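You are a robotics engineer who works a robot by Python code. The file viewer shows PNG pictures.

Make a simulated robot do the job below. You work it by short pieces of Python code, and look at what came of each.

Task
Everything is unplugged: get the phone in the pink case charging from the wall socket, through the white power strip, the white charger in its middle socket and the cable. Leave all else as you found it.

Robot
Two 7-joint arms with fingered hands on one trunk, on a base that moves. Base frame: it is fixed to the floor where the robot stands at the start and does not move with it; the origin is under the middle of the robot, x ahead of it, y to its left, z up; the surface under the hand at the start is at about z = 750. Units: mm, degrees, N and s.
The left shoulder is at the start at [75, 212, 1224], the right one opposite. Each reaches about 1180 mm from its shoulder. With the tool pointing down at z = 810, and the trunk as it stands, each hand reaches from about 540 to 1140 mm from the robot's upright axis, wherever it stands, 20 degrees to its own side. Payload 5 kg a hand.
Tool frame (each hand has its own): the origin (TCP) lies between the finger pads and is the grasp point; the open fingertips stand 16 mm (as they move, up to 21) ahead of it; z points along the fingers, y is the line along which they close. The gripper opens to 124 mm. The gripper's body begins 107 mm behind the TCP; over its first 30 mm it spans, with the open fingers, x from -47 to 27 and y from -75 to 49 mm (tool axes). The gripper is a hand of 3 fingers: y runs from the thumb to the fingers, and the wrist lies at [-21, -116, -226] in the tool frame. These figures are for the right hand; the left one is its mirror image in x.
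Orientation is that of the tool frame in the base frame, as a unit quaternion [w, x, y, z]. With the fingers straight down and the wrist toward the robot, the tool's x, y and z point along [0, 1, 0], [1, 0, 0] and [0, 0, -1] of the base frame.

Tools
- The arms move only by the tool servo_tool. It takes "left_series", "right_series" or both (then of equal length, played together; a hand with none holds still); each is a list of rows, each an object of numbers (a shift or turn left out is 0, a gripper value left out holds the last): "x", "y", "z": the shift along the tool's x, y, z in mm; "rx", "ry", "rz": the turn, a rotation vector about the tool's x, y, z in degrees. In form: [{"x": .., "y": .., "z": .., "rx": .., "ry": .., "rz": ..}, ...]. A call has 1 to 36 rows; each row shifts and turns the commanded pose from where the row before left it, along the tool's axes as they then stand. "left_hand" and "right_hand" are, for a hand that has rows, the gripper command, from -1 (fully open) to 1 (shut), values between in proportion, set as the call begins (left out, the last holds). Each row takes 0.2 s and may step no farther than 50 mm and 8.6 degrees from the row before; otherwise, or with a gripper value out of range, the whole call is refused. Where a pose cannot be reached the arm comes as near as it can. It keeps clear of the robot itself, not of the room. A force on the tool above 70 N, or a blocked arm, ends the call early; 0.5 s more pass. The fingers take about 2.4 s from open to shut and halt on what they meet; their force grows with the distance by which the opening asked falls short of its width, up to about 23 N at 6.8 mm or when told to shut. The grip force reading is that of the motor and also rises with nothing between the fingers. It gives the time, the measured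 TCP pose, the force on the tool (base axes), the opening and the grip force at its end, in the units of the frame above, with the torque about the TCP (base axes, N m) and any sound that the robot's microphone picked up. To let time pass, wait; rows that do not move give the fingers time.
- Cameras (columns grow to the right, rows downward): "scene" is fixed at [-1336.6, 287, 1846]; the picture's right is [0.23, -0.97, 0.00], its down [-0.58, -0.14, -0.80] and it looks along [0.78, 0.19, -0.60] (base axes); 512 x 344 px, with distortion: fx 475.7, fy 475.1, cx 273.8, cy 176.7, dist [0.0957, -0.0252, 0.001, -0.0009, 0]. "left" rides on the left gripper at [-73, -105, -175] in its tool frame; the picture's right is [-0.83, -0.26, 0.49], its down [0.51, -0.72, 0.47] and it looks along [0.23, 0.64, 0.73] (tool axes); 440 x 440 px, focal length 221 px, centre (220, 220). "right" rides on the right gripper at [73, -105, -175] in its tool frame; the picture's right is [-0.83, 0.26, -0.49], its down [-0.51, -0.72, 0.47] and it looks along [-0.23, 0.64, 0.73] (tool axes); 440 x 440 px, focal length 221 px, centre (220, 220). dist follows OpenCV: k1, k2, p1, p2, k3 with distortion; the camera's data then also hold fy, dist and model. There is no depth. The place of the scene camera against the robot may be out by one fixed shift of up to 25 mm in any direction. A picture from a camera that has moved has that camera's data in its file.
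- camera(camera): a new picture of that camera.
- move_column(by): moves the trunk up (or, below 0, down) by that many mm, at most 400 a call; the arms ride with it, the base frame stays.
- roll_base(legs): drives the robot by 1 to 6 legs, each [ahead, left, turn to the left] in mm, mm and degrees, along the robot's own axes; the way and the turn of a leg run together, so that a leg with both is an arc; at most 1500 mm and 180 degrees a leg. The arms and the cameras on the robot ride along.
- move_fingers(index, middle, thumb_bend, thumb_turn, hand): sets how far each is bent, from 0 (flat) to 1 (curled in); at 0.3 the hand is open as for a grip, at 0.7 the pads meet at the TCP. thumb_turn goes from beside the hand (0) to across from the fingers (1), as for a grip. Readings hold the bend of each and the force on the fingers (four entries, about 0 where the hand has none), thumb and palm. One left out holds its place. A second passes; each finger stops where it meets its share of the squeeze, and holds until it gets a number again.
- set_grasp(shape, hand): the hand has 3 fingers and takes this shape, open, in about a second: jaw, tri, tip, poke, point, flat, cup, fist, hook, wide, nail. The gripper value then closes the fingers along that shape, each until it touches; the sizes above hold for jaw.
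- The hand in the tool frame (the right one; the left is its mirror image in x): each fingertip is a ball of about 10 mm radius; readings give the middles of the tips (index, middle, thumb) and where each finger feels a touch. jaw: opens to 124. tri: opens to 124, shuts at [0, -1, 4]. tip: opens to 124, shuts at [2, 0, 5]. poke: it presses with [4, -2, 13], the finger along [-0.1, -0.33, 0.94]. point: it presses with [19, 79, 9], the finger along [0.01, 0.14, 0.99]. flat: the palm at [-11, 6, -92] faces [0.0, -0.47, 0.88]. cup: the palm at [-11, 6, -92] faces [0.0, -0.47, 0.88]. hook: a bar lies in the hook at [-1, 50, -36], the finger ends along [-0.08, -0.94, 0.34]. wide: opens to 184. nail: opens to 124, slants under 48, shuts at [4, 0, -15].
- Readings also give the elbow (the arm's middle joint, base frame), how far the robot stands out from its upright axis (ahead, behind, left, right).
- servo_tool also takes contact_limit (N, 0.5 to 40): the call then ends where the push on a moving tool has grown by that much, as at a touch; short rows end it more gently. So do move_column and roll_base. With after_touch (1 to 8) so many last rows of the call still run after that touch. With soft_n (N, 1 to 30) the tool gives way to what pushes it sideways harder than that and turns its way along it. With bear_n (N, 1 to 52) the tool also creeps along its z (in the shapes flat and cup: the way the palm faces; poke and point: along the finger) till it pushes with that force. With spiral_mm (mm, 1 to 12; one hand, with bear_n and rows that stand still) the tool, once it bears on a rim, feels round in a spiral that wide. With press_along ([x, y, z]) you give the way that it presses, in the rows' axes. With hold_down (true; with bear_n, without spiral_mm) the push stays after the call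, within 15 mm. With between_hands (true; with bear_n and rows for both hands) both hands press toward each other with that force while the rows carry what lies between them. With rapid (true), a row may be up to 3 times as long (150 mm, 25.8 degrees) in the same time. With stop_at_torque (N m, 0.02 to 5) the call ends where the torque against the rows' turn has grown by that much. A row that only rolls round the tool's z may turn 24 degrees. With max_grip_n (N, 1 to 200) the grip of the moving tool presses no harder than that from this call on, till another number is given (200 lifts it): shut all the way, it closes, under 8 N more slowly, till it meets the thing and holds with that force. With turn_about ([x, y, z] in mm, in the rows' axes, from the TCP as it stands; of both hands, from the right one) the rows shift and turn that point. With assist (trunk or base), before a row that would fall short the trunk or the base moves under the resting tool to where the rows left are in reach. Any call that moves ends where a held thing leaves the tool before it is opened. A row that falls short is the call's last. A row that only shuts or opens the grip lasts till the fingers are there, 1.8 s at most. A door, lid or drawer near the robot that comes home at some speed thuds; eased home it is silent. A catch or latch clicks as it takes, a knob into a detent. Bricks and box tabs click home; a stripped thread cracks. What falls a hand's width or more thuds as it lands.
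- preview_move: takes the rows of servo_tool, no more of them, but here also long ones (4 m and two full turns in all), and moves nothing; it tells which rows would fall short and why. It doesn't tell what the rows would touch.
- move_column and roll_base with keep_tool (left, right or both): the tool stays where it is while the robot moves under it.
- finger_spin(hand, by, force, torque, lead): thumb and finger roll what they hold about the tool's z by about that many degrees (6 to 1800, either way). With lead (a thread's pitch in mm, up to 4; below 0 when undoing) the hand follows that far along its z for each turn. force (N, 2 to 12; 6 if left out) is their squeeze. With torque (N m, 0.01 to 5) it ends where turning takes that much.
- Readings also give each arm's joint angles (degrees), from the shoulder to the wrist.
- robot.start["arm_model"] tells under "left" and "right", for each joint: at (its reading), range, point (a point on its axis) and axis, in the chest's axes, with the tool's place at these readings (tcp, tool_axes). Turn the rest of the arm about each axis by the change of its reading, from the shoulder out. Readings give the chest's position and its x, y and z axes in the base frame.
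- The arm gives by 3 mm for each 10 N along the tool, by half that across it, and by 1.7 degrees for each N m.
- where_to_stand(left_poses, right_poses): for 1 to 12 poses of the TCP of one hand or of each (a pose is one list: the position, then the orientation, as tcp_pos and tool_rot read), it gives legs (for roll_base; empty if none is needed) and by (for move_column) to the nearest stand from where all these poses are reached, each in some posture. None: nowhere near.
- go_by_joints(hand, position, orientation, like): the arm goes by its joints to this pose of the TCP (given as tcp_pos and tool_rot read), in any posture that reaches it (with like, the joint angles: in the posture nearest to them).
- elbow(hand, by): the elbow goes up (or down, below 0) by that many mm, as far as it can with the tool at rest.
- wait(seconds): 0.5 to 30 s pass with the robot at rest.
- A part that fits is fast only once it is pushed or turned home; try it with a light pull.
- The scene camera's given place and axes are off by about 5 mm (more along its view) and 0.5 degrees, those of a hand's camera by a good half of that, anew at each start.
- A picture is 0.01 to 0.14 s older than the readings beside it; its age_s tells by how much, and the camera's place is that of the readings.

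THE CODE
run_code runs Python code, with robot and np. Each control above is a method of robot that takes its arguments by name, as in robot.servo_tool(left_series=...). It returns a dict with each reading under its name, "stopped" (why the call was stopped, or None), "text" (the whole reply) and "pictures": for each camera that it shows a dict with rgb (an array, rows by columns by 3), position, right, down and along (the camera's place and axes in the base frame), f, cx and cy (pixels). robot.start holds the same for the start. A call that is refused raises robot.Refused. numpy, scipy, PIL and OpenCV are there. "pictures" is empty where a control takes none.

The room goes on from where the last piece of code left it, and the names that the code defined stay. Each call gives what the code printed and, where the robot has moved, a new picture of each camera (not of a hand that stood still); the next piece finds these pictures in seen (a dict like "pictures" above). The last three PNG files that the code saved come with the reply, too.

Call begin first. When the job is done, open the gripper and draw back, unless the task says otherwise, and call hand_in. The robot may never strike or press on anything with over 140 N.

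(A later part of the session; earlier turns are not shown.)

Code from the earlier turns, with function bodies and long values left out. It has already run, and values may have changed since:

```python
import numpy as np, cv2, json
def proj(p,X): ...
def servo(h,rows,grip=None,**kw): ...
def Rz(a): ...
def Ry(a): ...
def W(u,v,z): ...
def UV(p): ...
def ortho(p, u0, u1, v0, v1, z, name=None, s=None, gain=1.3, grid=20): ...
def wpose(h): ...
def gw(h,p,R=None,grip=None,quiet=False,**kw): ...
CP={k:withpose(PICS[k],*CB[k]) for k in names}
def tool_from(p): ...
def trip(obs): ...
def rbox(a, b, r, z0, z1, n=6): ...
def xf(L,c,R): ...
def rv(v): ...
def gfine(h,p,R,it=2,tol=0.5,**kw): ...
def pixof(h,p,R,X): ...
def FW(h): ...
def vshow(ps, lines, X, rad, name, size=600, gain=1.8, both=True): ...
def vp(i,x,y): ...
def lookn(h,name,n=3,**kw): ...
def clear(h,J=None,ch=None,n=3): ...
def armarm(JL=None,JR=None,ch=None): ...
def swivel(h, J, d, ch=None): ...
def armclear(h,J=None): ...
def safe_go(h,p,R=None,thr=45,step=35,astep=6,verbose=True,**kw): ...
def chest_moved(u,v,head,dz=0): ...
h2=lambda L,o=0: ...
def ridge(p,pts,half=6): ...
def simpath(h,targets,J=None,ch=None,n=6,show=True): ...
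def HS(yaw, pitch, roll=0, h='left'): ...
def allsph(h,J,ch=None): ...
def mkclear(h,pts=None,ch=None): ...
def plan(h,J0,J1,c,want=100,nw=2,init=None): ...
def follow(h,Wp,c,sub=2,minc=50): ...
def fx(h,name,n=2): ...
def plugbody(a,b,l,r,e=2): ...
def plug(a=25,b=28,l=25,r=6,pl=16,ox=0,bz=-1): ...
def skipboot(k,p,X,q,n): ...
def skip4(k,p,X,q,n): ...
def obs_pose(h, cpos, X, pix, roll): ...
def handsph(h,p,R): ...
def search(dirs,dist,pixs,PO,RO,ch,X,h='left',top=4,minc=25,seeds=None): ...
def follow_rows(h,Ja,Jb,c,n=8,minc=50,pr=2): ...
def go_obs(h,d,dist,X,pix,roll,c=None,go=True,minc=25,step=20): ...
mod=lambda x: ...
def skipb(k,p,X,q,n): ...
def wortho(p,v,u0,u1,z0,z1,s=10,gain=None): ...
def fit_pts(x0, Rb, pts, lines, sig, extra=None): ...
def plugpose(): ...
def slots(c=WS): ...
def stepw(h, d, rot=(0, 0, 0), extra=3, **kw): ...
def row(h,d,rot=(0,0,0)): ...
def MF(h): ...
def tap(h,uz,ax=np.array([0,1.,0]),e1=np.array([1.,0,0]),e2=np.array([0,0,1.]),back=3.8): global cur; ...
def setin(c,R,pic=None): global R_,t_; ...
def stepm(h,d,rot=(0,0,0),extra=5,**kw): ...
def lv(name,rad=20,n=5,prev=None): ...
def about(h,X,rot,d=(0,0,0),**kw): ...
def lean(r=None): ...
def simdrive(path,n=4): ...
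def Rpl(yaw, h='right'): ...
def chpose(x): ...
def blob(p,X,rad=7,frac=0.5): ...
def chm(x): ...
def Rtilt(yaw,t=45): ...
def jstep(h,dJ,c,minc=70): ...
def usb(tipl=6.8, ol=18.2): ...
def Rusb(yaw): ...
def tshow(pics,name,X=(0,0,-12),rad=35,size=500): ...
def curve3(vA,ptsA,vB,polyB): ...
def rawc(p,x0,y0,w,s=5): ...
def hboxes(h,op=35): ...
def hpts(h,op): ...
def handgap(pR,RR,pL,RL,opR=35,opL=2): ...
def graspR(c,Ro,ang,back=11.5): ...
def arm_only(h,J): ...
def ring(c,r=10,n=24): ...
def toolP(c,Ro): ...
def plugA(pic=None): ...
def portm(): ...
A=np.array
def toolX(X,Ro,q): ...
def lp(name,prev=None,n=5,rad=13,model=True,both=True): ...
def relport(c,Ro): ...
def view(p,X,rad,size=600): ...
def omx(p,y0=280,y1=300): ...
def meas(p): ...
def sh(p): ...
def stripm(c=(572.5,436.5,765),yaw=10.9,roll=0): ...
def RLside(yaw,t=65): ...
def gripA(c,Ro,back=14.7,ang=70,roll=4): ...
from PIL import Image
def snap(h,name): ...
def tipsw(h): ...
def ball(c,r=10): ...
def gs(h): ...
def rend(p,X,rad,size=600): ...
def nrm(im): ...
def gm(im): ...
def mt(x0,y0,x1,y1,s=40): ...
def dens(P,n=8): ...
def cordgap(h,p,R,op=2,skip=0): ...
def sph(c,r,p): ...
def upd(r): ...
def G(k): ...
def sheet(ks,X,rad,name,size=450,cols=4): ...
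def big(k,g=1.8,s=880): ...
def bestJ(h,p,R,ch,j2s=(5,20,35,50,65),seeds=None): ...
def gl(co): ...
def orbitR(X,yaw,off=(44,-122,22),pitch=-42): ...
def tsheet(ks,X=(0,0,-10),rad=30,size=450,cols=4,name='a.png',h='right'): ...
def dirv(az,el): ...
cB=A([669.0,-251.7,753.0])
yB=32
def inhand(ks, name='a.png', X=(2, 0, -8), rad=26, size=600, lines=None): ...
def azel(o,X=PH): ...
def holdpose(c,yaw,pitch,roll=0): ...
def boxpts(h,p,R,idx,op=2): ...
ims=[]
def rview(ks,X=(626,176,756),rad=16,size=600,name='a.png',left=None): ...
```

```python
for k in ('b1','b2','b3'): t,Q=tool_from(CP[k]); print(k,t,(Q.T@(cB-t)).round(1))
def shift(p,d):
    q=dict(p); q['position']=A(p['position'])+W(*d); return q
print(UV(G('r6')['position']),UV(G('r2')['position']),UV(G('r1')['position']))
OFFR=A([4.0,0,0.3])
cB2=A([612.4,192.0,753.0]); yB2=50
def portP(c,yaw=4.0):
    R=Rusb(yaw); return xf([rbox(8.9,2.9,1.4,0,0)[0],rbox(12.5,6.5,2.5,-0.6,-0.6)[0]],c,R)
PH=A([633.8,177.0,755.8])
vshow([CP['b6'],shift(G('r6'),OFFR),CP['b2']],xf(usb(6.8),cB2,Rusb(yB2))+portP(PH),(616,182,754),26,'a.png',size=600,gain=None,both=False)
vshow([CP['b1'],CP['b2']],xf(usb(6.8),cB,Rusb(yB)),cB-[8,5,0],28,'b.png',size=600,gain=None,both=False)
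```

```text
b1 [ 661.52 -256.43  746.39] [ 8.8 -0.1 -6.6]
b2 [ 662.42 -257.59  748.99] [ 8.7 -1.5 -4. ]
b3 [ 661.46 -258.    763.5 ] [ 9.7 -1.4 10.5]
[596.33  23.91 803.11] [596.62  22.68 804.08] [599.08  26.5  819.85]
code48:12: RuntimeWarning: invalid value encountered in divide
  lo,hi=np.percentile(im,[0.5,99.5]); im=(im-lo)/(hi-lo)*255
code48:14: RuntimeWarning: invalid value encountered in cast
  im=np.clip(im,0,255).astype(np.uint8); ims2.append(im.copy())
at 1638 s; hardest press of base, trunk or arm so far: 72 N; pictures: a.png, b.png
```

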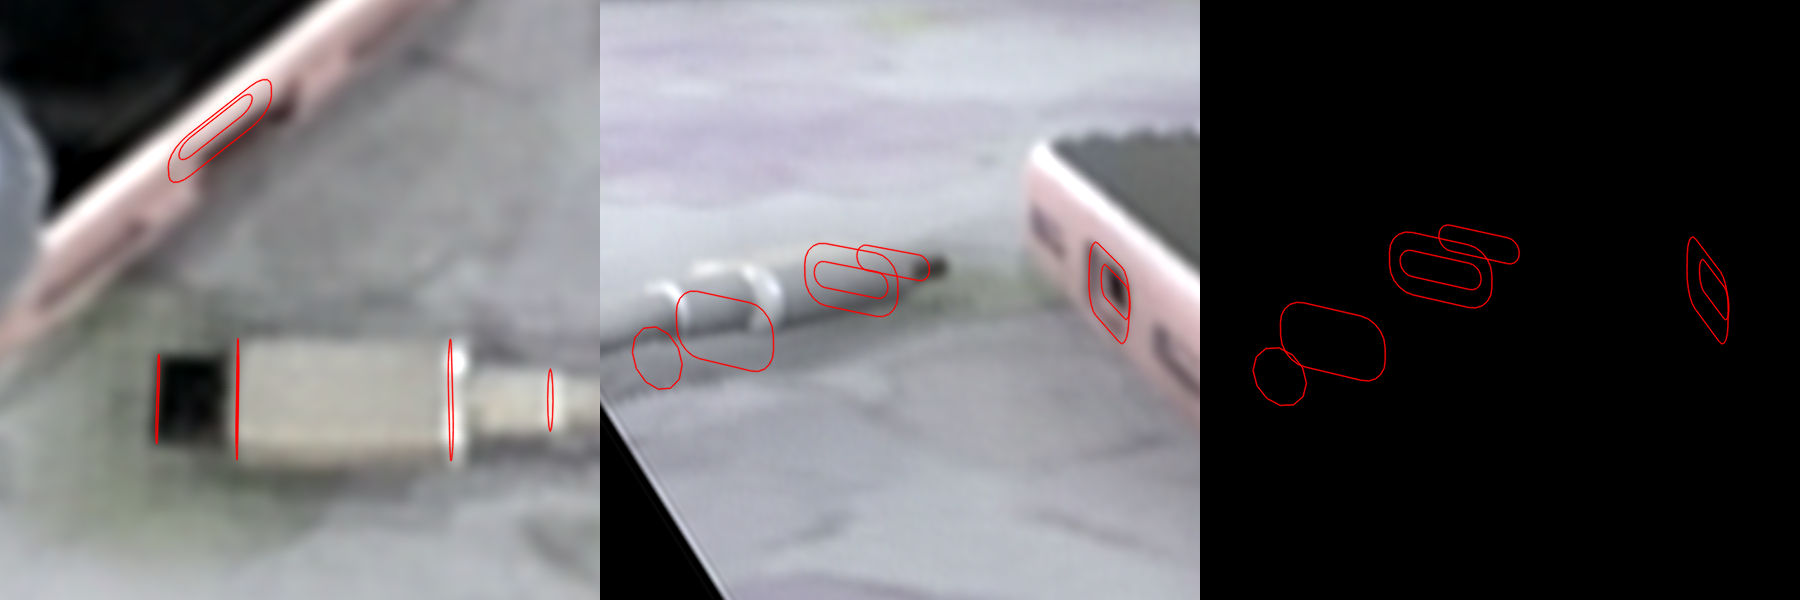

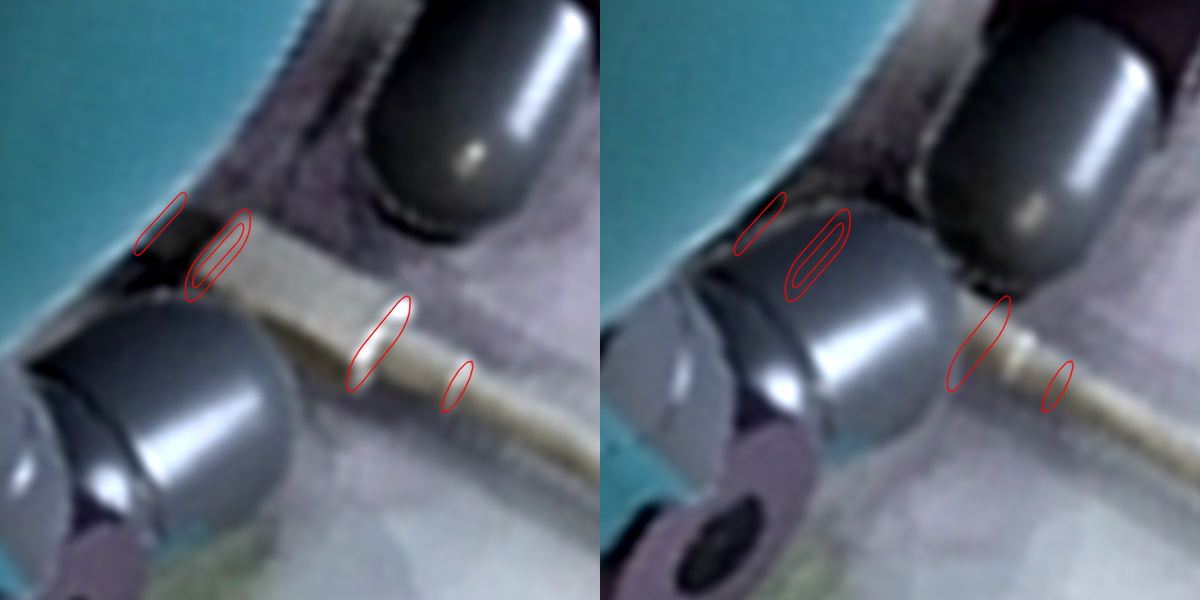

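```python
Rq=Rpl(48,'left'); gq=A([577.5,151.0,0]); pq=gq-Rq@A([-3,0,0])
gw('left',pq+[0,0,785],Rq,step=12,astep=4); print(armarm(),FW('right'))
lookn('left','b7',3)
print(handgap(*wpose('right'),pq+[0,0,748],Rq,2,22))
Image.fromarray(np.hstack([ortho(CP[k],540,640,110,215,756,s=8,gain=1.8,grid=10) for k in ('b6','b7')])).save('a.png')
```

```text
left uvz [580.21 152.1  785.7 ] F [-0.08  0.35  1.2 ] M [0.02, -0.02, 0.01] w 22.7 g 0.1 stop: None
    err [ 0.7  -1.13  0.7 ] [-0.25 -0.42  0.25] J [74.4, 55.3, -82.3, 110.1, 49.1, -40.7, 22.3] elbow [ 246.68  584.69 1129.9 ]
(73, 'hand', 'hand') [-1.81 -1.99 11.  ]
reg n 256 med 0.3 d [0.9, 0.23, 1.87, 0.19, 0.16, -0.16]
(np.float64(35.79878870476958), 2)
at 1640 s; hardest press of base, trunk or arm so far: 72 N; pictures: scene, left, a.png
```

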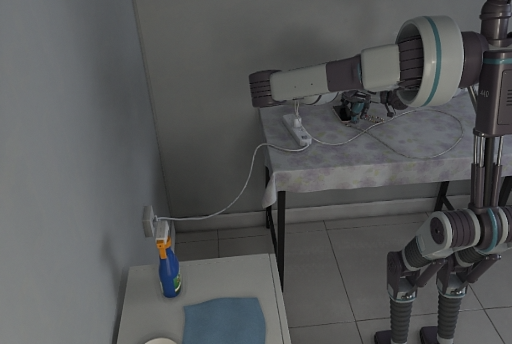

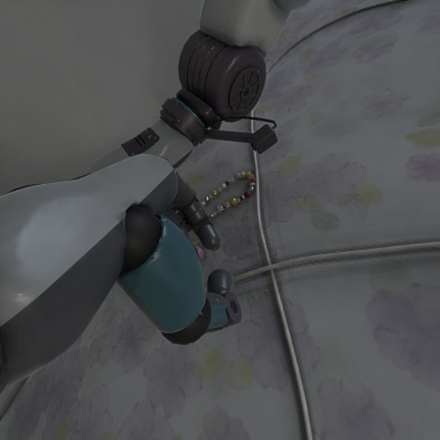

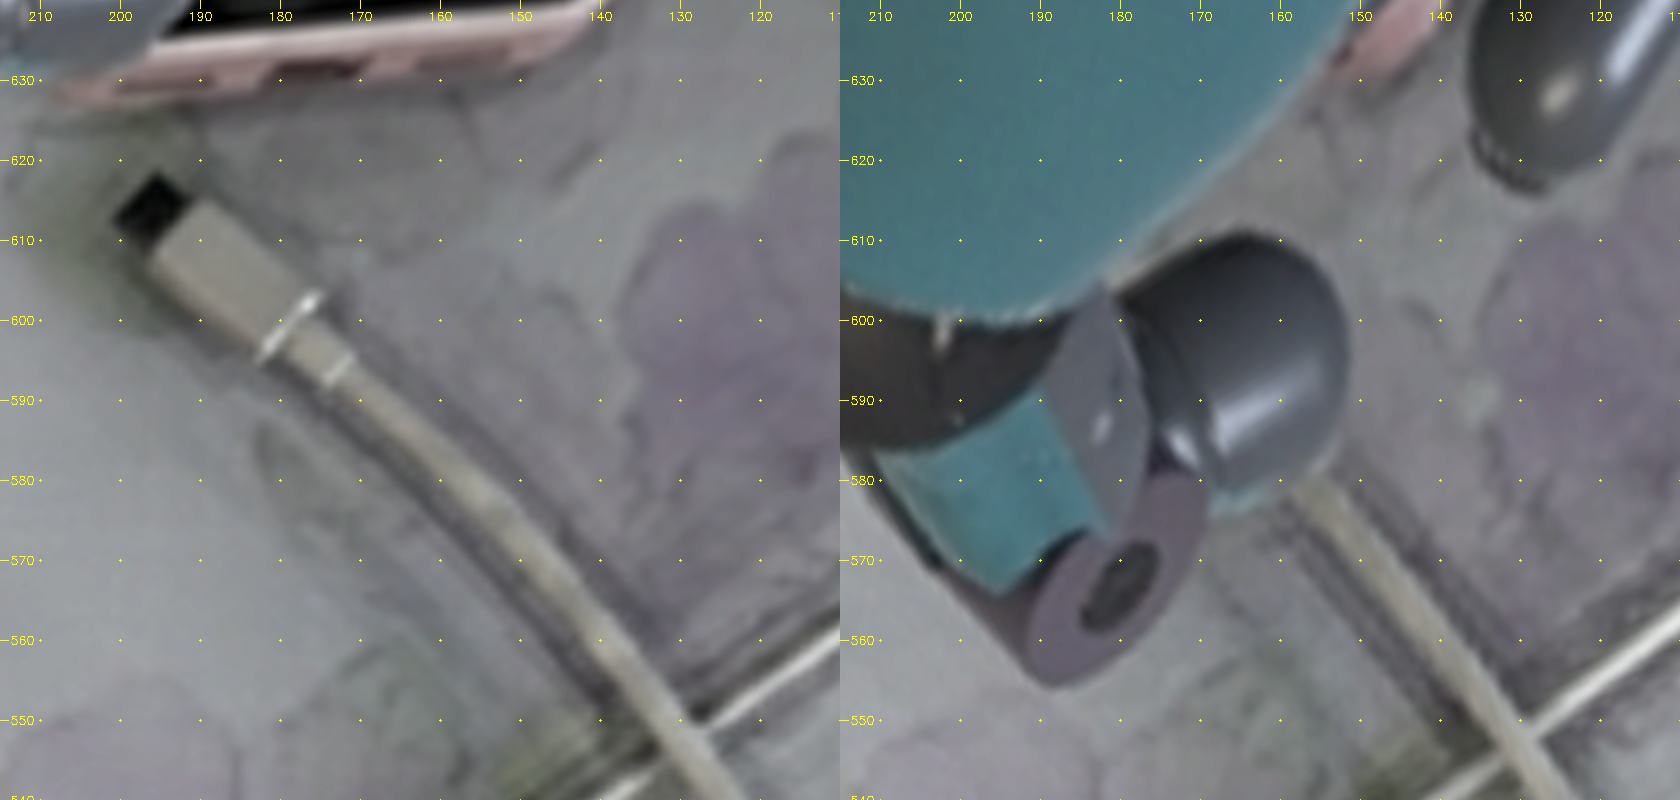

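```python
Rq=Rpl(45,'left'); pq=A([577.5,155.0,0])-Rq@A([-4,0,0])
gw('left',pq+[0,0,760],Rq,step=8,contact_limit=3)
gw('left',pq+[0,0,749.5],Rq,step=4,contact_limit=2.5)
r=servo('left',[{}]*8,1.0,max_grip_n=5); gs('left')
fx('right','r7',2)
gw('left',pq+[0,0,757],Rq,step=4)
gw('left',pq+[-22,14,757],Rpl(40,'left'),step=5,astep=2)
gw('left',pq+[-22,14,750],Rpl(40,'left'),step=4,contact_limit=2.5)
r=servo('left',[{}]*5,grip=0.62)
r=servo('left',[dict(z=-8)]*3); 
gw('left',[618,212,788],Rpl(35,'left'),step=12,astep=4); print(armarm(),FW('right'))
lookn('left','b8',5); fx('right','r8',5)
Image.fromarray(np.hstack([ortho(CP['b8'],555,645,140,230,754,s=9.7,gain=1.8,grid=10),nrm(rend(G('r8'),A([605,185,755.]),35,873)[0])])).save('a.png')
```

```text
left uvz [581.69 158.37 758.9 ] F [-0.12  0.26 -0.5 ] M [-0.01, -0.01, -0.04] w 22.7 g 0.1 stop: None
    err [ 1.36  0.54 -1.1 ] [ 0.31  0.19 -0.05] J [75.2, 54.7, -85.2, 106.7, 53.0, -37.4, 16.0] elbow [ 252.43  578.92 1128.3 ]
left uvz [579.12 158.37 749.1 ] F [-0.01  0.54  0.6 ] M [0.01, 0.01, 0.01] w 22.7 g 0.1 stop: None
    err [-1.2   0.54 -0.4 ] [ 0.31  0.19 -0.05] J [74.5, 54.4, -85.2, 106.2, 52.2, -36.8, 16.1] elbow [ 249.48  578.74 1122.2 ]
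left w 0.0 g 4.7 [0.0, 0.0, 0.0, 0.0, 0.0, 0.0] tips [[-5.3, 7.3, -12.9], [12.7, -3.4, -68.6], [-3.6, -9.7, -15.7]] touch None F [-0.05  0.12  0.21]
left uvz [580.06 157.16 756.6 ] F [ 1.06  0.56 -0.6 ] M [0.02, -0.02, -0.01] w 0.0 g 5.7 stop: None
    err [-0.27 -0.67 -0.4 ] [-0.42 -0.21 -0.05] J [74.5, 54.8, -84.8, 106.9, 52.2, -36.6, 16.3] elbow [ 249.53  581.17 1125.1 ]
left uvz [559.16 172.4  758.4 ] F [ 0.42  0.27 -0.8 ] M [-0.02, 0.02, -0.01] w 0.0 g 5.3 stop: None
    err [0.84 0.58 1.4 ] [0.19 0.26 0.27] J [75.6, 57.3, -86.8, 108.3, 57.9, -35.0, 8.2] elbow [ 237.73  594.2  1140.9 ]
left uvz [559.54 170.56 750.8 ] F [-0.28  0.1   1.1 ] M [-0.01, 0.0, -0.03] w 0.0 g 4.8 stop: None
    err [ 1.22 -1.27  0.8 ] [ 0.15 -0.21  0.01] J [74.8, 57.0, -86.8, 107.8, 56.8, -34.2, 8.2] elbow [ 236.96  590.97 1133.8 ]
left uvz [617.48 212.17 786.9 ] F [ 0.   0.  -0.2] M [0.0, 0.04, 0.0] w 23.4 g 0.0 stop: None
    err [-0.52  0.17 -1.1 ] [-0.11 -0.01 -0.27] J [81.5, 57.0, -87.4, 99.5, 80.9, -35.2, -16.7] elbow [ 253.95  586.46 1164.  ]
(85, 'hand', 'hand') [-1.27 -1.13  9.5 ]
reg n 218 med 0.28 d [0.77, -0.72, 2.16, 0.19, 0.04, -0.25]
Traceback (most recent call last):
  File "code299", line 13, in <module>
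    Image.fromarray(np.hstack([ortho(CP['b8'],555,645,140,230,754,s=9.7,gain=1.8,grid=10),nrm(rend(G('r8'),A([605,185,755.]),35,873)[0])])).save('a.png')
                    ~~~~~~~~~^^^^^^^^^^^^^^^^^^^^^^^^^^^^^^^^^^^^^^^^^^^^^^^^^^^^^^^^^^^^^^^^^^^^^^^^^^^^^^^^^^^^^^^^^^^^^^^^^^^^^^^^^^^^^
ValueError: all the input array dimensions except for the concatenation axis must match exactly, but along dimension 0, the array at index 0 has size 872 and the array at index 1 has size 873
at 1654 s; hardest press of base, trunk or arm so far: 72 N; pictures: scene, left
```

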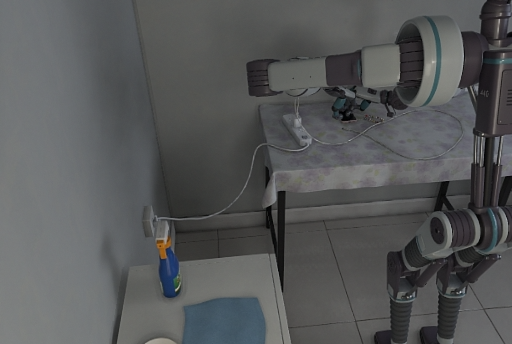

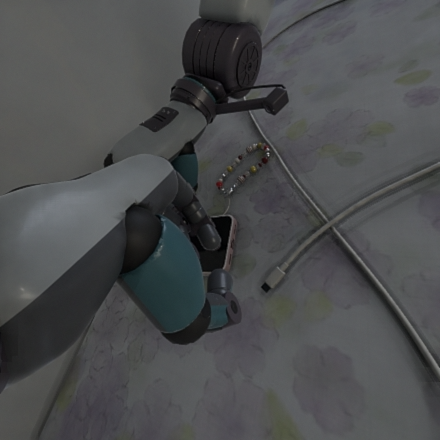

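```python
Image.fromarray(np.hstack([ortho(CP['b8'],555,645,150,240,754,s=10,gain=1.8,grid=10),nrm(rend(G('r8'),A([605,190,755.]),35,900)[0])])).save('a.png')
```

```text
at 1654 s; hardest press of base, trunk or arm so far: 72 N; pictures: a.png
```

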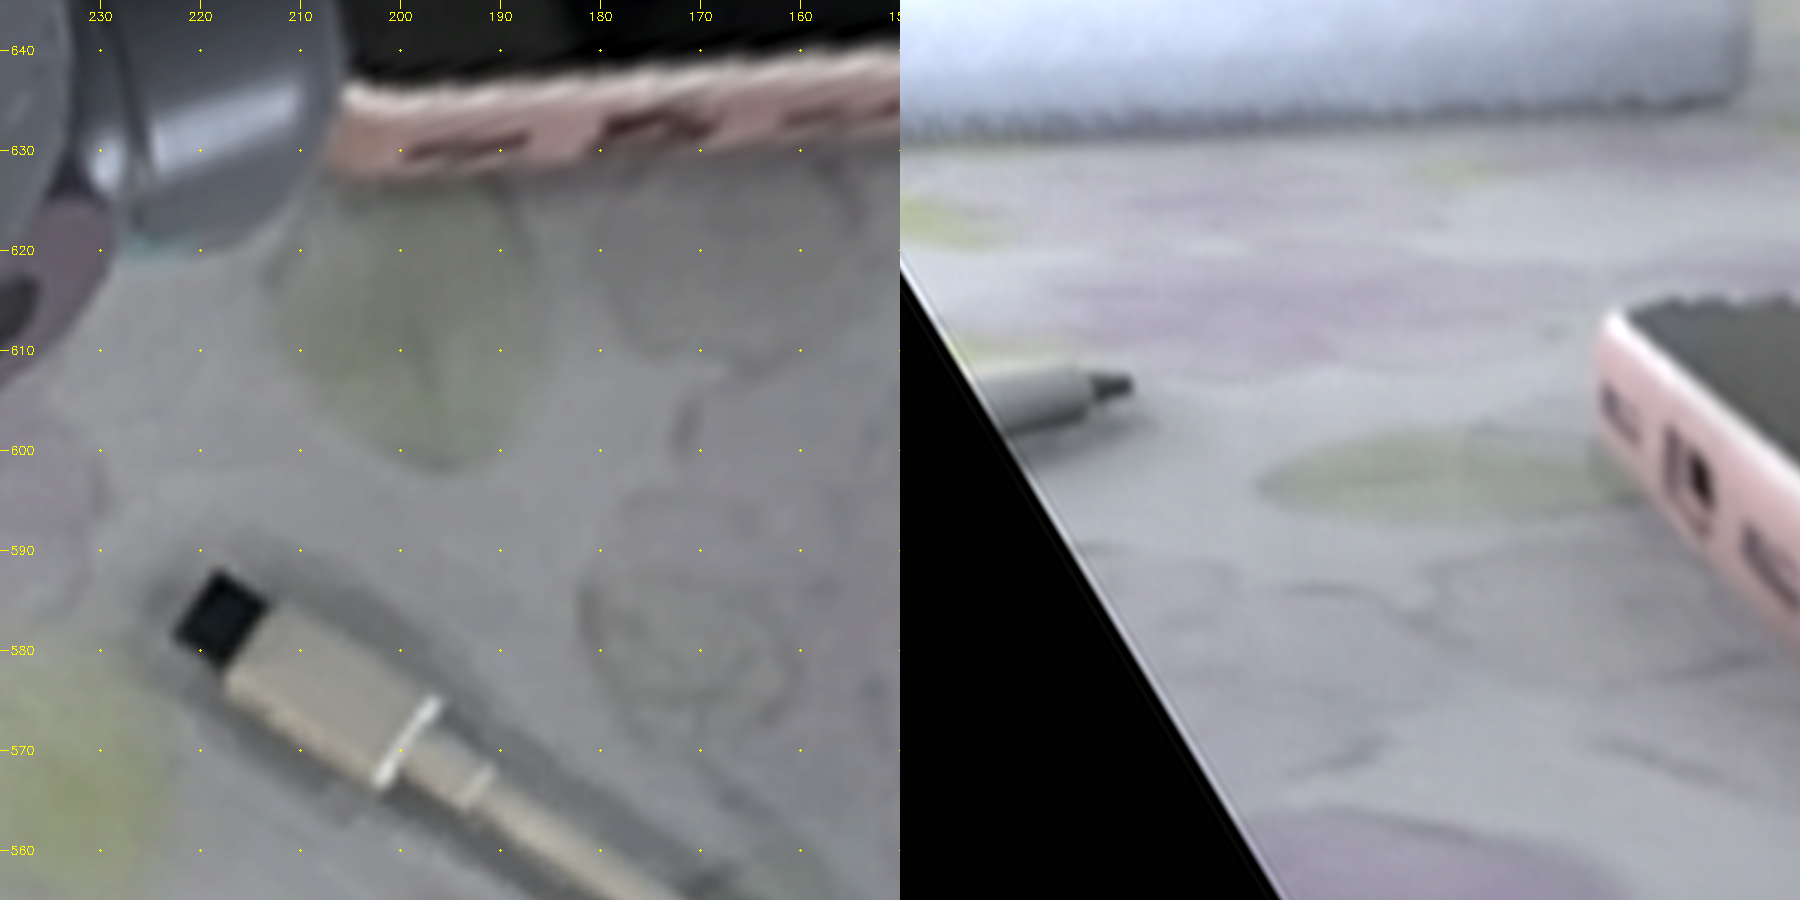

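```python
r8=shift(G('r8'),OFFR-[1,0,0]); vs=vshow([r8],[],A([605,190,755.])+OFFR-[1,0,0],35,'a.png',size=900,gain=None,both=False)
def lpx(k,X): return (CP[k],*np.ravel(proj(CP[k],W(*X))))
print(trip([lpx('b8',(587.6,218,754)),vp(0,229,386)]))
print(trip([lpx('b8',(632.5,175,754)),vp(0,800,478)]))
RB=Rpl(56,'left')
gw('left',[590,240,782],RB,step=12,astep=4); lookn('left','b9',5)
gw('left',[600,205,782],Rpl(40,'left'),step=12,astep=4); lookn('left','b10',5)
for k in ('b8','b9','b10'): print(UV(CP[k]['position']))
Image.fromarray(np.hstack([ortho(CP[k],550,600,180,230,754,s=12,gain=1.8,grid=10) for k in ('b8','b9','b10')])).save('a.png')
```

```text
(array([588.81, 217.91, 753.18]), [0.8, 0.8])
(array([631.84, 175.8 , 756.52]), [0.8, 0.8])
left uvz [590.22 240.98 782.  ] F [-0.61  0.65  0.6 ] M [0.01, 0.02, 0.02] w 23.4 g 0.1 stop: None
    err [ 0.22  0.98 -0.  ] [ 0.15  0.29 -0.05] J [75.7, 62.0, -84.0, 108.3, 51.1, -36.9, 24.3] elbow [ 212.84  613.91 1160.2 ]
reg n 87 med 0.17 d [0.31, -1.36, 1.93, 0.05, -0.18, -0.16]
left uvz [601.31 202.82 782.5 ] F [-0.32  0.01 -0.3 ] M [0.0, 0.0, -0.02] w 23.4 g 0.0 stop: None
    err [ 1.31 -2.18  0.5 ] [ 0.15 -0.21  0.01] J [81.7, 58.0, -89.6, 103.9, 68.6, -33.6, -0.8] elbow [ 249.22  596.97 1163.1 ]
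reg n 208 med 0.25 d [1.11, -0.27, 1.94, 0.23, 0.04, -0.22]
[500.66 255.8  963.77]
[465.06 237.42 958.88]
[479.01 235.14 958.57]
at 1657 s; hardest press of base, trunk or arm so far: 72 N; pictures: scene, left, a.png
```

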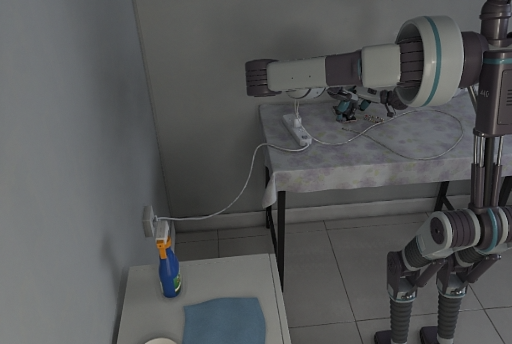

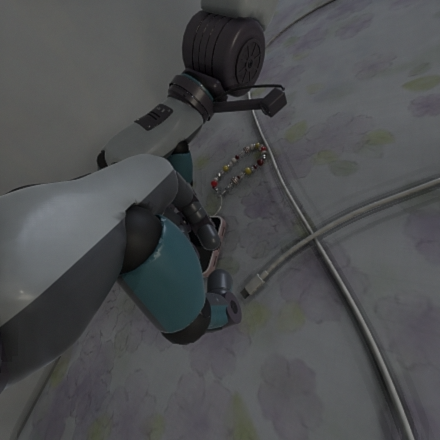

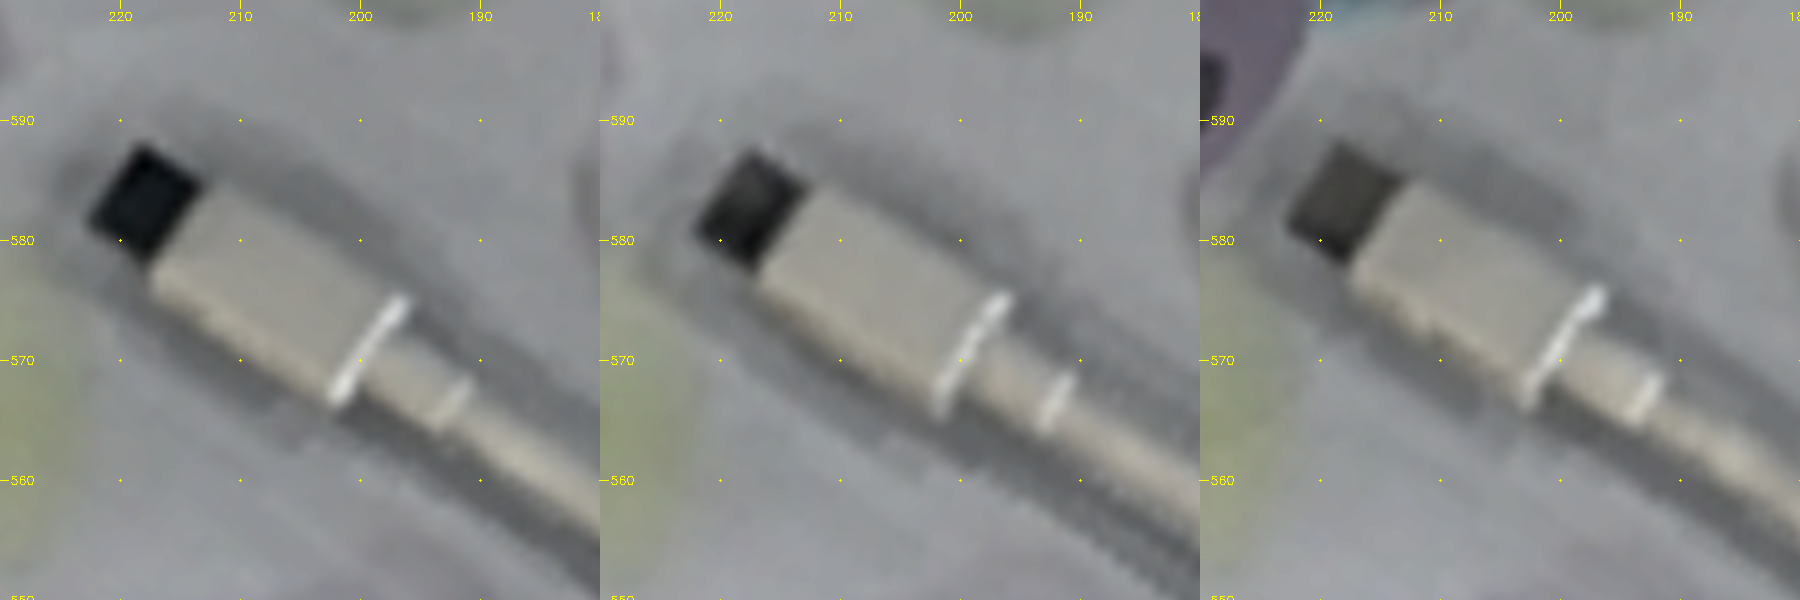

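```python
def Rln(yaw,ln): return rv(Rz(yaw)@A([0,ln,0.]))@Rpl(yaw,'left')
cB=A([581.5,214.6,753.2]); yB=56.5; RB=Rln(yB,6)
pB=cB-RB@A([8.0,-0.5,-7.8]); print(pB)
r=servo('left',[{}]*3,grip=0.66)
gw('left',pB+[0,0,28],RB,step=10,astep=4)
gw('left',pB+[0,0,13],RB,step=6,contact_limit=3)
gfine('left',pB+[0,0,8],RB,contact_limit=3)
dn=[float(x) for x in RB.T@A([0,0,-1.])]
r=servo('left',[{}]*10,bear_n=3,press_along=dn); gs('left'); print(wpose('left')[0],r['stopped'],lean(),FW('right'))
a_=lookn('left','b11',3); t,Q=tool_from(a_); print(t,Q.T@(cB-t))
inhand(['b1','b11'])
```

```text
[577.08 207.01 746.28]
left uvz [576.94 208.15 774.7 ] F [ 0.6  -0.12 -0.7 ] M [-0.01, 0.01, 0.02] w 20.2 g 0.0 stop: None
    err [-0.14  1.14  0.42] [-0.02  0.23 -0.16] J [75.1, 60.7, -84.7, 108.1, 55.3, -34.5, 25.0] elbow [ 215.35  613.19 1154.2 ]
left uvz [575.77 207.3  759.5 ] F [-0.2  -0.25  0.3 ] M [0.01, 0.01, 0.0] w 20.2 g 0.0 stop: None
    err [-1.3   0.29  0.22] [-0.12 -0.15  0.18] J [74.9, 60.1, -86.1, 107.2, 53.1, -33.2, 26.9] elbow [ 222.78  608.51 1146.8 ]
fine: left over [-0.08, -0.3, -0.84] [0.39, 0.09, 0.43]
left w 21.1 g 0.1 [0.0, 0.0, 0.0, 0.1, 0.1, 0.1] tips [[-5.0, 20.2, -14.7], [13.5, -4.4, -56.8], [-3.3, -20.4, -17.2]] touch None F [-0.36  0.22  0.98]
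[577.57 208.13 745.  ] None ['hardest press of base, trunk or arm so far: 72 N'] [ 0.39 -0.68  9.1 ]
reg n 124 med 0.21 d [0.38, -0.24, 2.47, 0.21, -0.15, -0.12]
[577.11 207.48 746.35] [ 7.57 -0.28 -7.72]
at 1664 s; hardest press of base, trunk or arm so far: 72 N; pictures: scene, left, a.png
```

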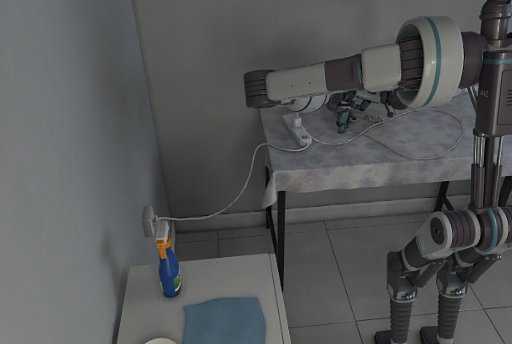

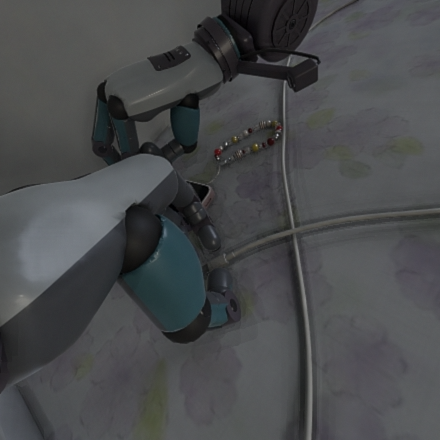

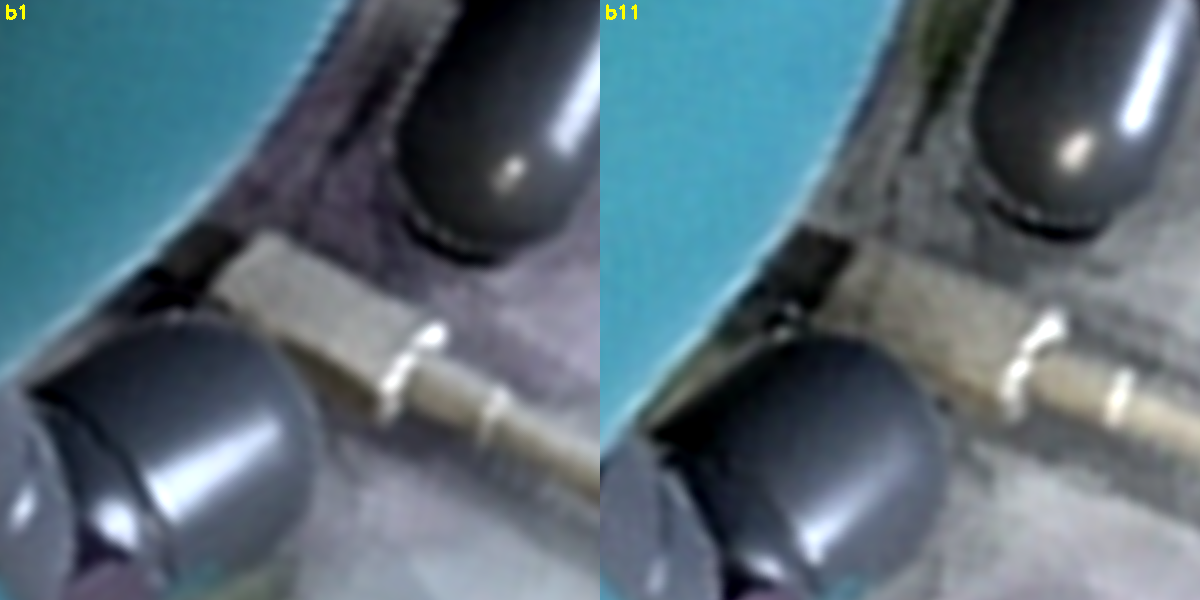

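```python
r=servo('left',[{}]*12,1.0,bear_n=3,press_along=dn,max_grip_n=5); gs('left'); print(wpose('left')[0],r['stopped'])
lookn('left','b12',3,verbose=False)
p,R=wpose('left')
gw('left',p+[0,0,7],RB,step=4)
gw('left',[580,190,753],Rln(30,6),step=5,astep=2.5); print(armarm(),FW('right'))
gw('left',[590,176,752],Rln(4,6),step=5,astep=2.5); print(armarm(),FW('right'))
gw('left',[603,176,750.5],Rln(4,6),step=4,contact_limit=3); gs('left'); print(armarm(),FW('right'),clear('left'))
fx('right','r9',6); lookn('left','r9l',4)
rview(['r2','r9'],X=(622,176,756),rad=18,left='r9l'); inhand(['b3','b12','r9l'],'b.png')
```

```text
left w 3.6 g 4.7 [4.5, 0.0, 0.1, 0.0, 3.9, 0.0] tips [[-7.2, 10.1, -14.9], [12.8, -4.1, -67.2], [-3.0, -13.9, -16.9]] touch [[-5.2, 1.8, -10.8], None, [-3.7, -6.6, -10.5]] F [ 0.54 -0.02  2.92]
[577.62 207.68 744.5 ] None
left uvz [576.31 208.17 748.4 ] F [-0.35 -0.08 -0.1 ] M [-0.01, -0.01, 0.0] w 2.9 g 4.9 stop: None
    err [-1.31  0.49 -3.1 ] [ 0.27  0.08 -0.17] J [74.4, 59.4, -86.2, 106.0, 53.6, -32.8, 25.6] elbow [ 223.41  603.9  1141.8 ]
left uvz [580.91 189.28 754.1 ] F [-0.33 -0.31  0.2 ] M [-0.01, -0.01, -0.01] w 3.1 g 5.6 stop: None
    err [ 0.91 -0.72  1.1 ] [0.03 0.08 0.11] J [81.5, 55.6, -91.3, 98.4, 91.3, -34.3, -25.8] elbow [ 260.38  581.94 1157.4 ]
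(79, 'hand', 'hand') [-0.55 -1.18 10.2 ]
left uvz [589.38 175.89 752.2 ] F [-0.5   0.08  1.1 ] M [0.01, 0.02, 0.02] w 2.6 g 4.7 stop: None
    err [-0.62 -0.11  0.2 ] [ 0.   -0.02 -0.  ] J [81.0, 48.7, -87.0, 88.1, 108.0, -51.5, -61.1] elbow [ 300.33  544.78 1136.6 ]
(49, 'hand', 'hand') [-0.58 -0.42  9.9 ]
left uvz [602.4  176.49 751.4 ] F [ 0.53 -0.3   0.1 ] M [-0.04, -0.02, 0.0] w 2.6 g 5.1 stop: None
    err [-0.6   0.49  0.9 ] [-0.09  0.11  0.  ] J [81.0, 47.5, -86.4, 85.7, 108.7, -52.6, -62.2] elbow [ 306.34  537.42 1130.2 ]
left w 2.6 g 5.1 [4.7, 0.0, 0.1, 0.1, 4.5, 0.1] tips [[-6.3, 8.4, -15.3], [12.8, -4.1, -67.2], [-3.0, -13.9, -16.9]] touch [[-4.1, 2.1, -9.9], None, [-2.3, -7.1, -6.7]] F [ 0.53 -0.3   0.1 ]
(41, 'hand', 'hand') [0.26 0.12 8.9 ] [(7, 'arc', 'fore'), (57, 'phone', 'hand'), (66, 'table', 'hand')]
reg n 145 med 0.21 d [0.77, -0.78, 2.05, 0.27, -0.06, -0.15]
at 1674 s; hardest press of base, trunk or arm so far: 72 N; pictures: scene, left, a.png, b.png
```

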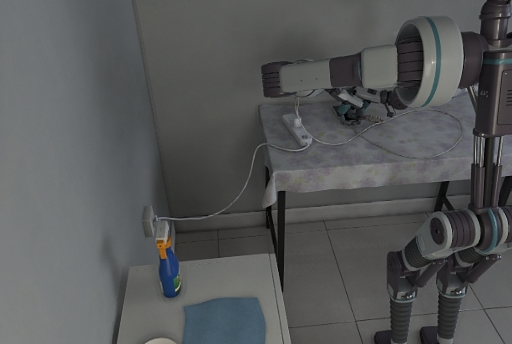

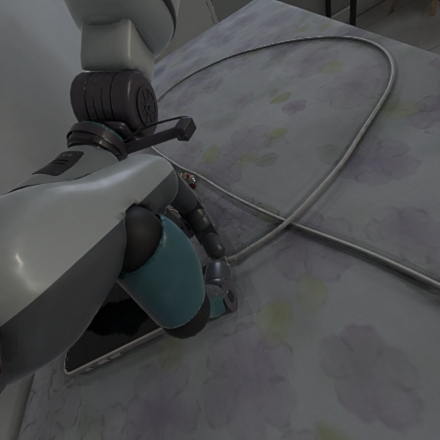

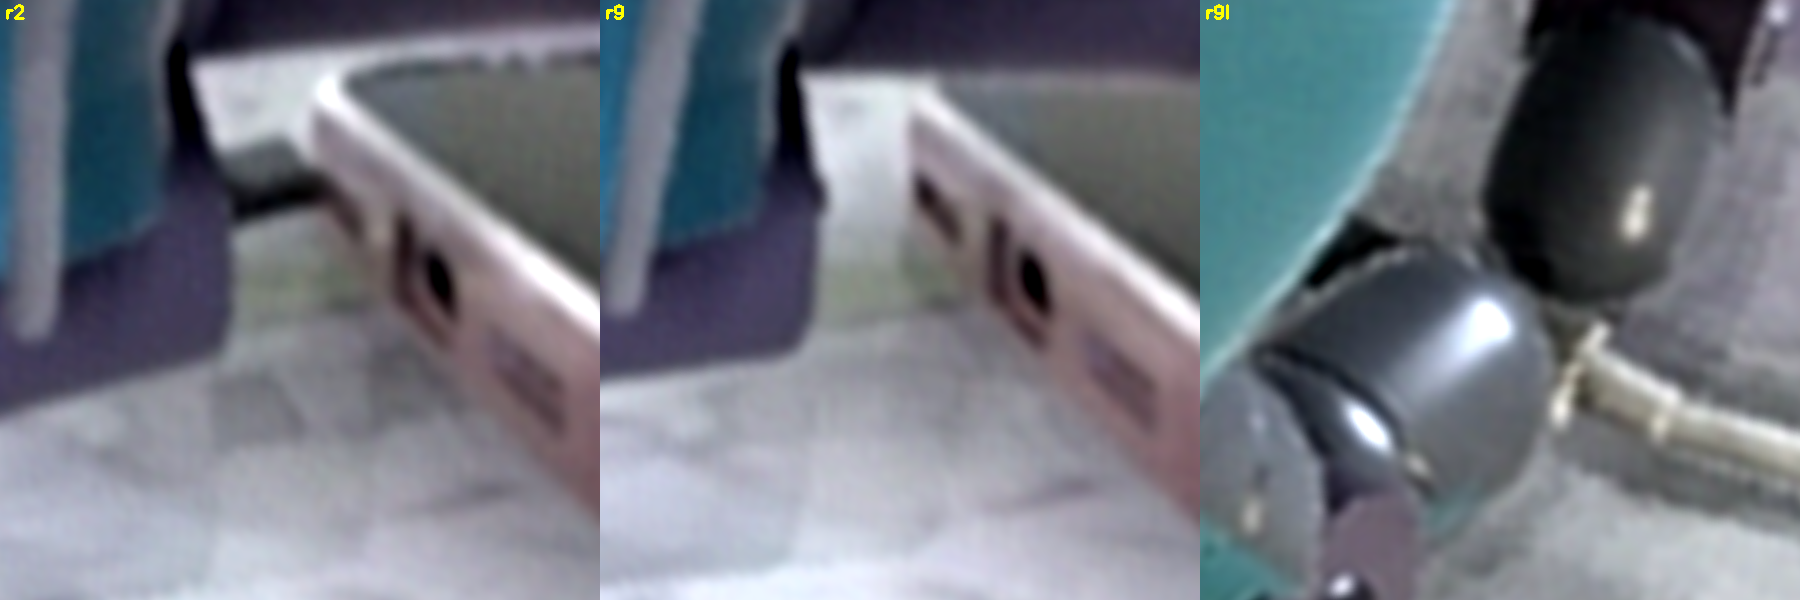

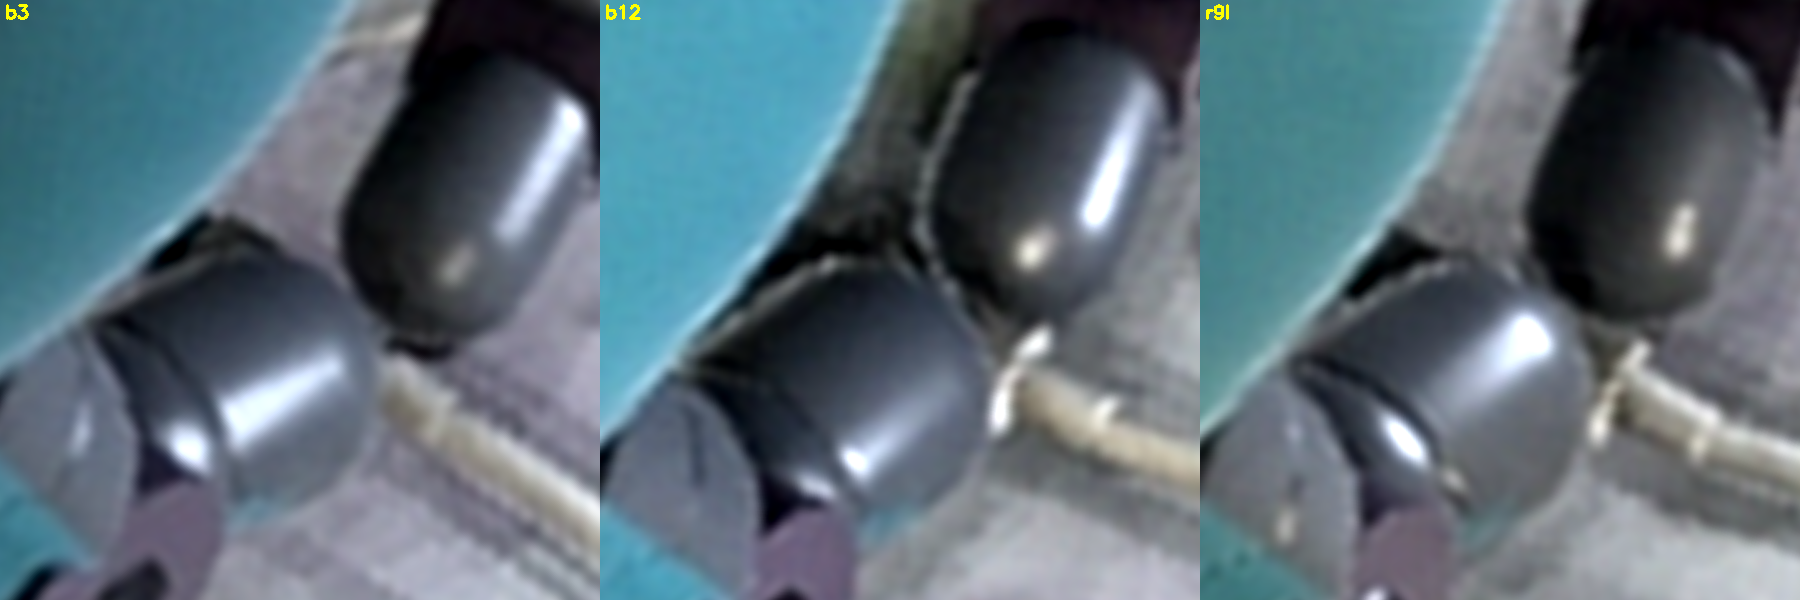

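```python
gw('left',[590,178,752],Rln(4,6),step=5)
gw('left',[580,190,753],Rln(30,5),step=5,astep=2.5)
RB=Rln(55,4); gw('left',[578,205,752],RB,step=5,astep=2.5)
dn=[float(x) for x in RB.T@A([0,0,-1.])]
r=servo('left',[{}]*8,bear_n=2,press_along=dn)
r=servo('left',[{}]*5,grip=0.66)
stepm('left',[0,0,4],extra=2)
stepm('left',Rz(55)@A([-4,0,0.]),extra=2)
r=servo('left',[{}]*8,bear_n=3,press_along=dn); gs('left')
a_=lookn('left','b13',3); t,Q=tool_from(a_); print(t)
vshow([a_],xf(usb(6.8),t+Q@A([11.5,-0.5,-7.6]),Rusb(55)),t+Q@A([0,0,-8.]),26,'a.png',size=600,gain=None,both=True)
```

```text
left uvz [590.31 178.11 752.5 ] F [ 0.01  0.32 -0.5 ] M [-0.01, -0.02, 0.0] w 2.6 g 5.2 stop: None
    err [0.31 0.11 0.5 ] [-0.   -0.02 -0.11] J [80.6, 48.8, -86.4, 88.0, 107.8, -51.8, -61.2] elbow [ 298.83  547.05 1135.3 ]
left uvz [580.53 188.25 751.8 ] F [-0.31 -0.84  0.  ] M [-0.0, 0.02, 0.0] w 2.5 g 4.9 stop: None
    err [ 0.53 -1.75 -1.2 ] [-0.03 -0.17  0.07] J [81.6, 55.8, -91.9, 98.8, 89.6, -33.3, -25.1] elbow [ 259.95  584.23 1157.2 ]
left uvz [576.52 207.88 751.7 ] F [-0.54  0.84  0.4 ] M [-0.01, 0.01, 0.04] w 2.5 g 4.7 stop: None
    err [-1.48  2.88 -0.3 ] [-0.08  0.03  0.45] J [75.2, 59.4, -87.1, 106.6, 51.2, -33.2, 26.4] elbow [ 226.93  602.16 1147.6 ]
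[577.46 207.53 750.1 ] F [ 0.16 -0.07 -0.47] M [-0.0, -0.01, -0.01] 21.7  
[574.51 203.61 749.5 ] F [0.03 0.01 0.09] M [0.03, 0.01, -0.04] 21.7  
left w 22.0 g 0.1 [0.0, 0.0, 0.0, 0.0, 0.1, 0.1] tips [[-5.4, 20.3, -14.7], [12.6, -4.3, -57.4], [-3.1, -21.2, -17.0]] touch None F [ 0.41 -0.51  1.61]
reg n 136 med 0.24 d [0.53, -0.07, 1.68, 0.18, -0.13, -0.22]
[575.54 202.09 746.07]
at 1688 s; hardest press of base, trunk or arm so far: 72 N; pictures: scene, left, a.png
```

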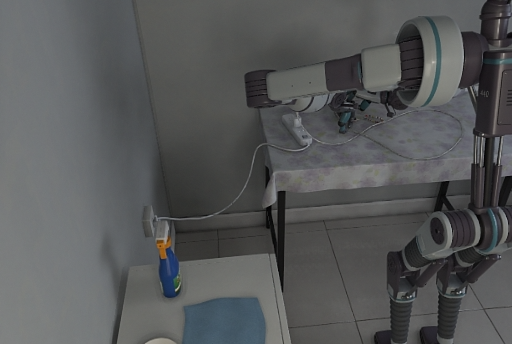

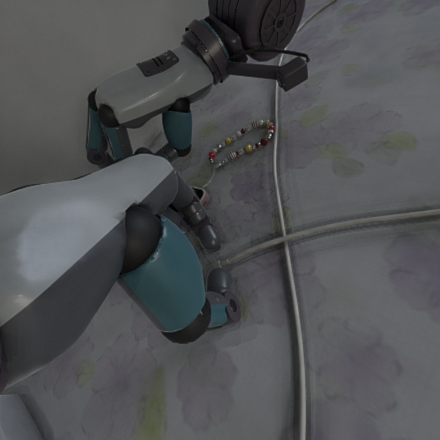

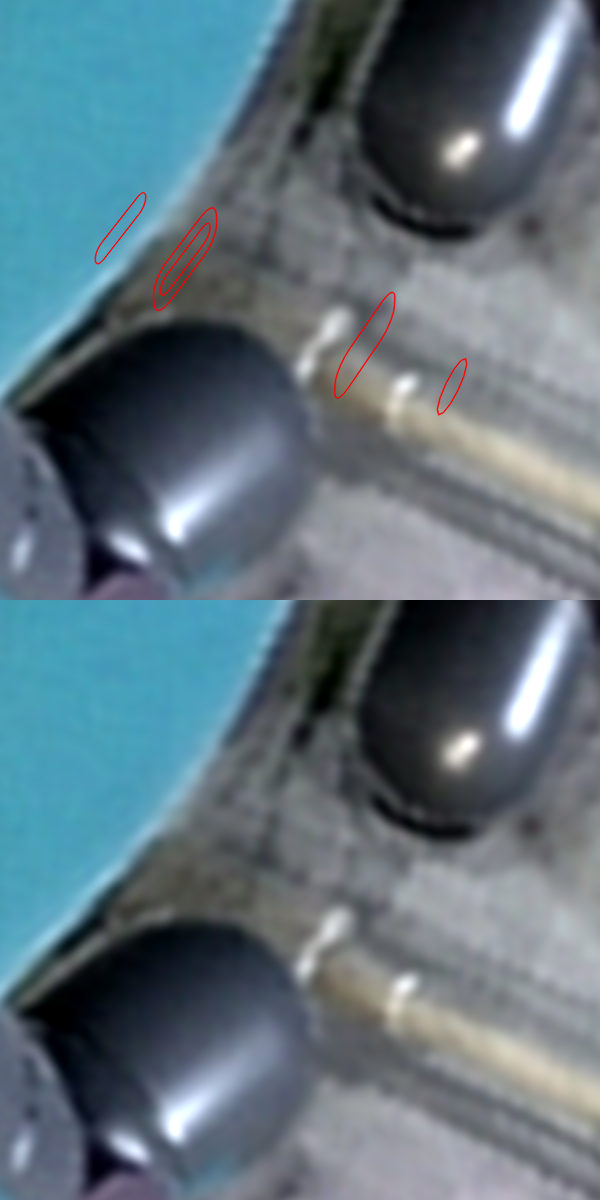

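```python
stepm('left',[0,0,4],extra=2)
stepm('left',RB@A([2.6,-2.0,0.]),extra=3)
r=servo('left',[{}]*8,bear_n=3,press_along=dn); gs('left')
a_=lookn('left','b14',3); t,Q=tool_from(a_); print(t)
vshow([a_],xf(usb(6.8),t+Q@A([12,-0.5,-7.6]),Rusb(55)),t+Q@A([0,0,-8.]),26,'a.png',size=600,gain=None,both=False)
```

```text
[577.2  203.68 746.2 ] F [ 0.01  0.18 -0.07] M [-0.02, 0.02, -0.02] 21.0  
[574.51 206.49 747.4 ] F [-0.15 -0.01 -0.02] M [0.01, 0.01, -0.02] 20.9  
left w 22.3 g 0.1 [0.0, 0.0, 0.0, 0.0, 0.0, 0.1] tips [[-4.9, 19.6, -14.4], [13.3, -4.6, -57.3], [-3.2, -22.2, -15.8]] touch None F [0.12 0.18 2.14]
reg n 142 med 0.23 d [-0.0, -0.51, 1.49, 0.25, -0.11, -0.31]
[575.52 204.92 746.41]
at 1692 s; hardest press of base, trunk or arm so far: 72 N; pictures: scene, a.png
```

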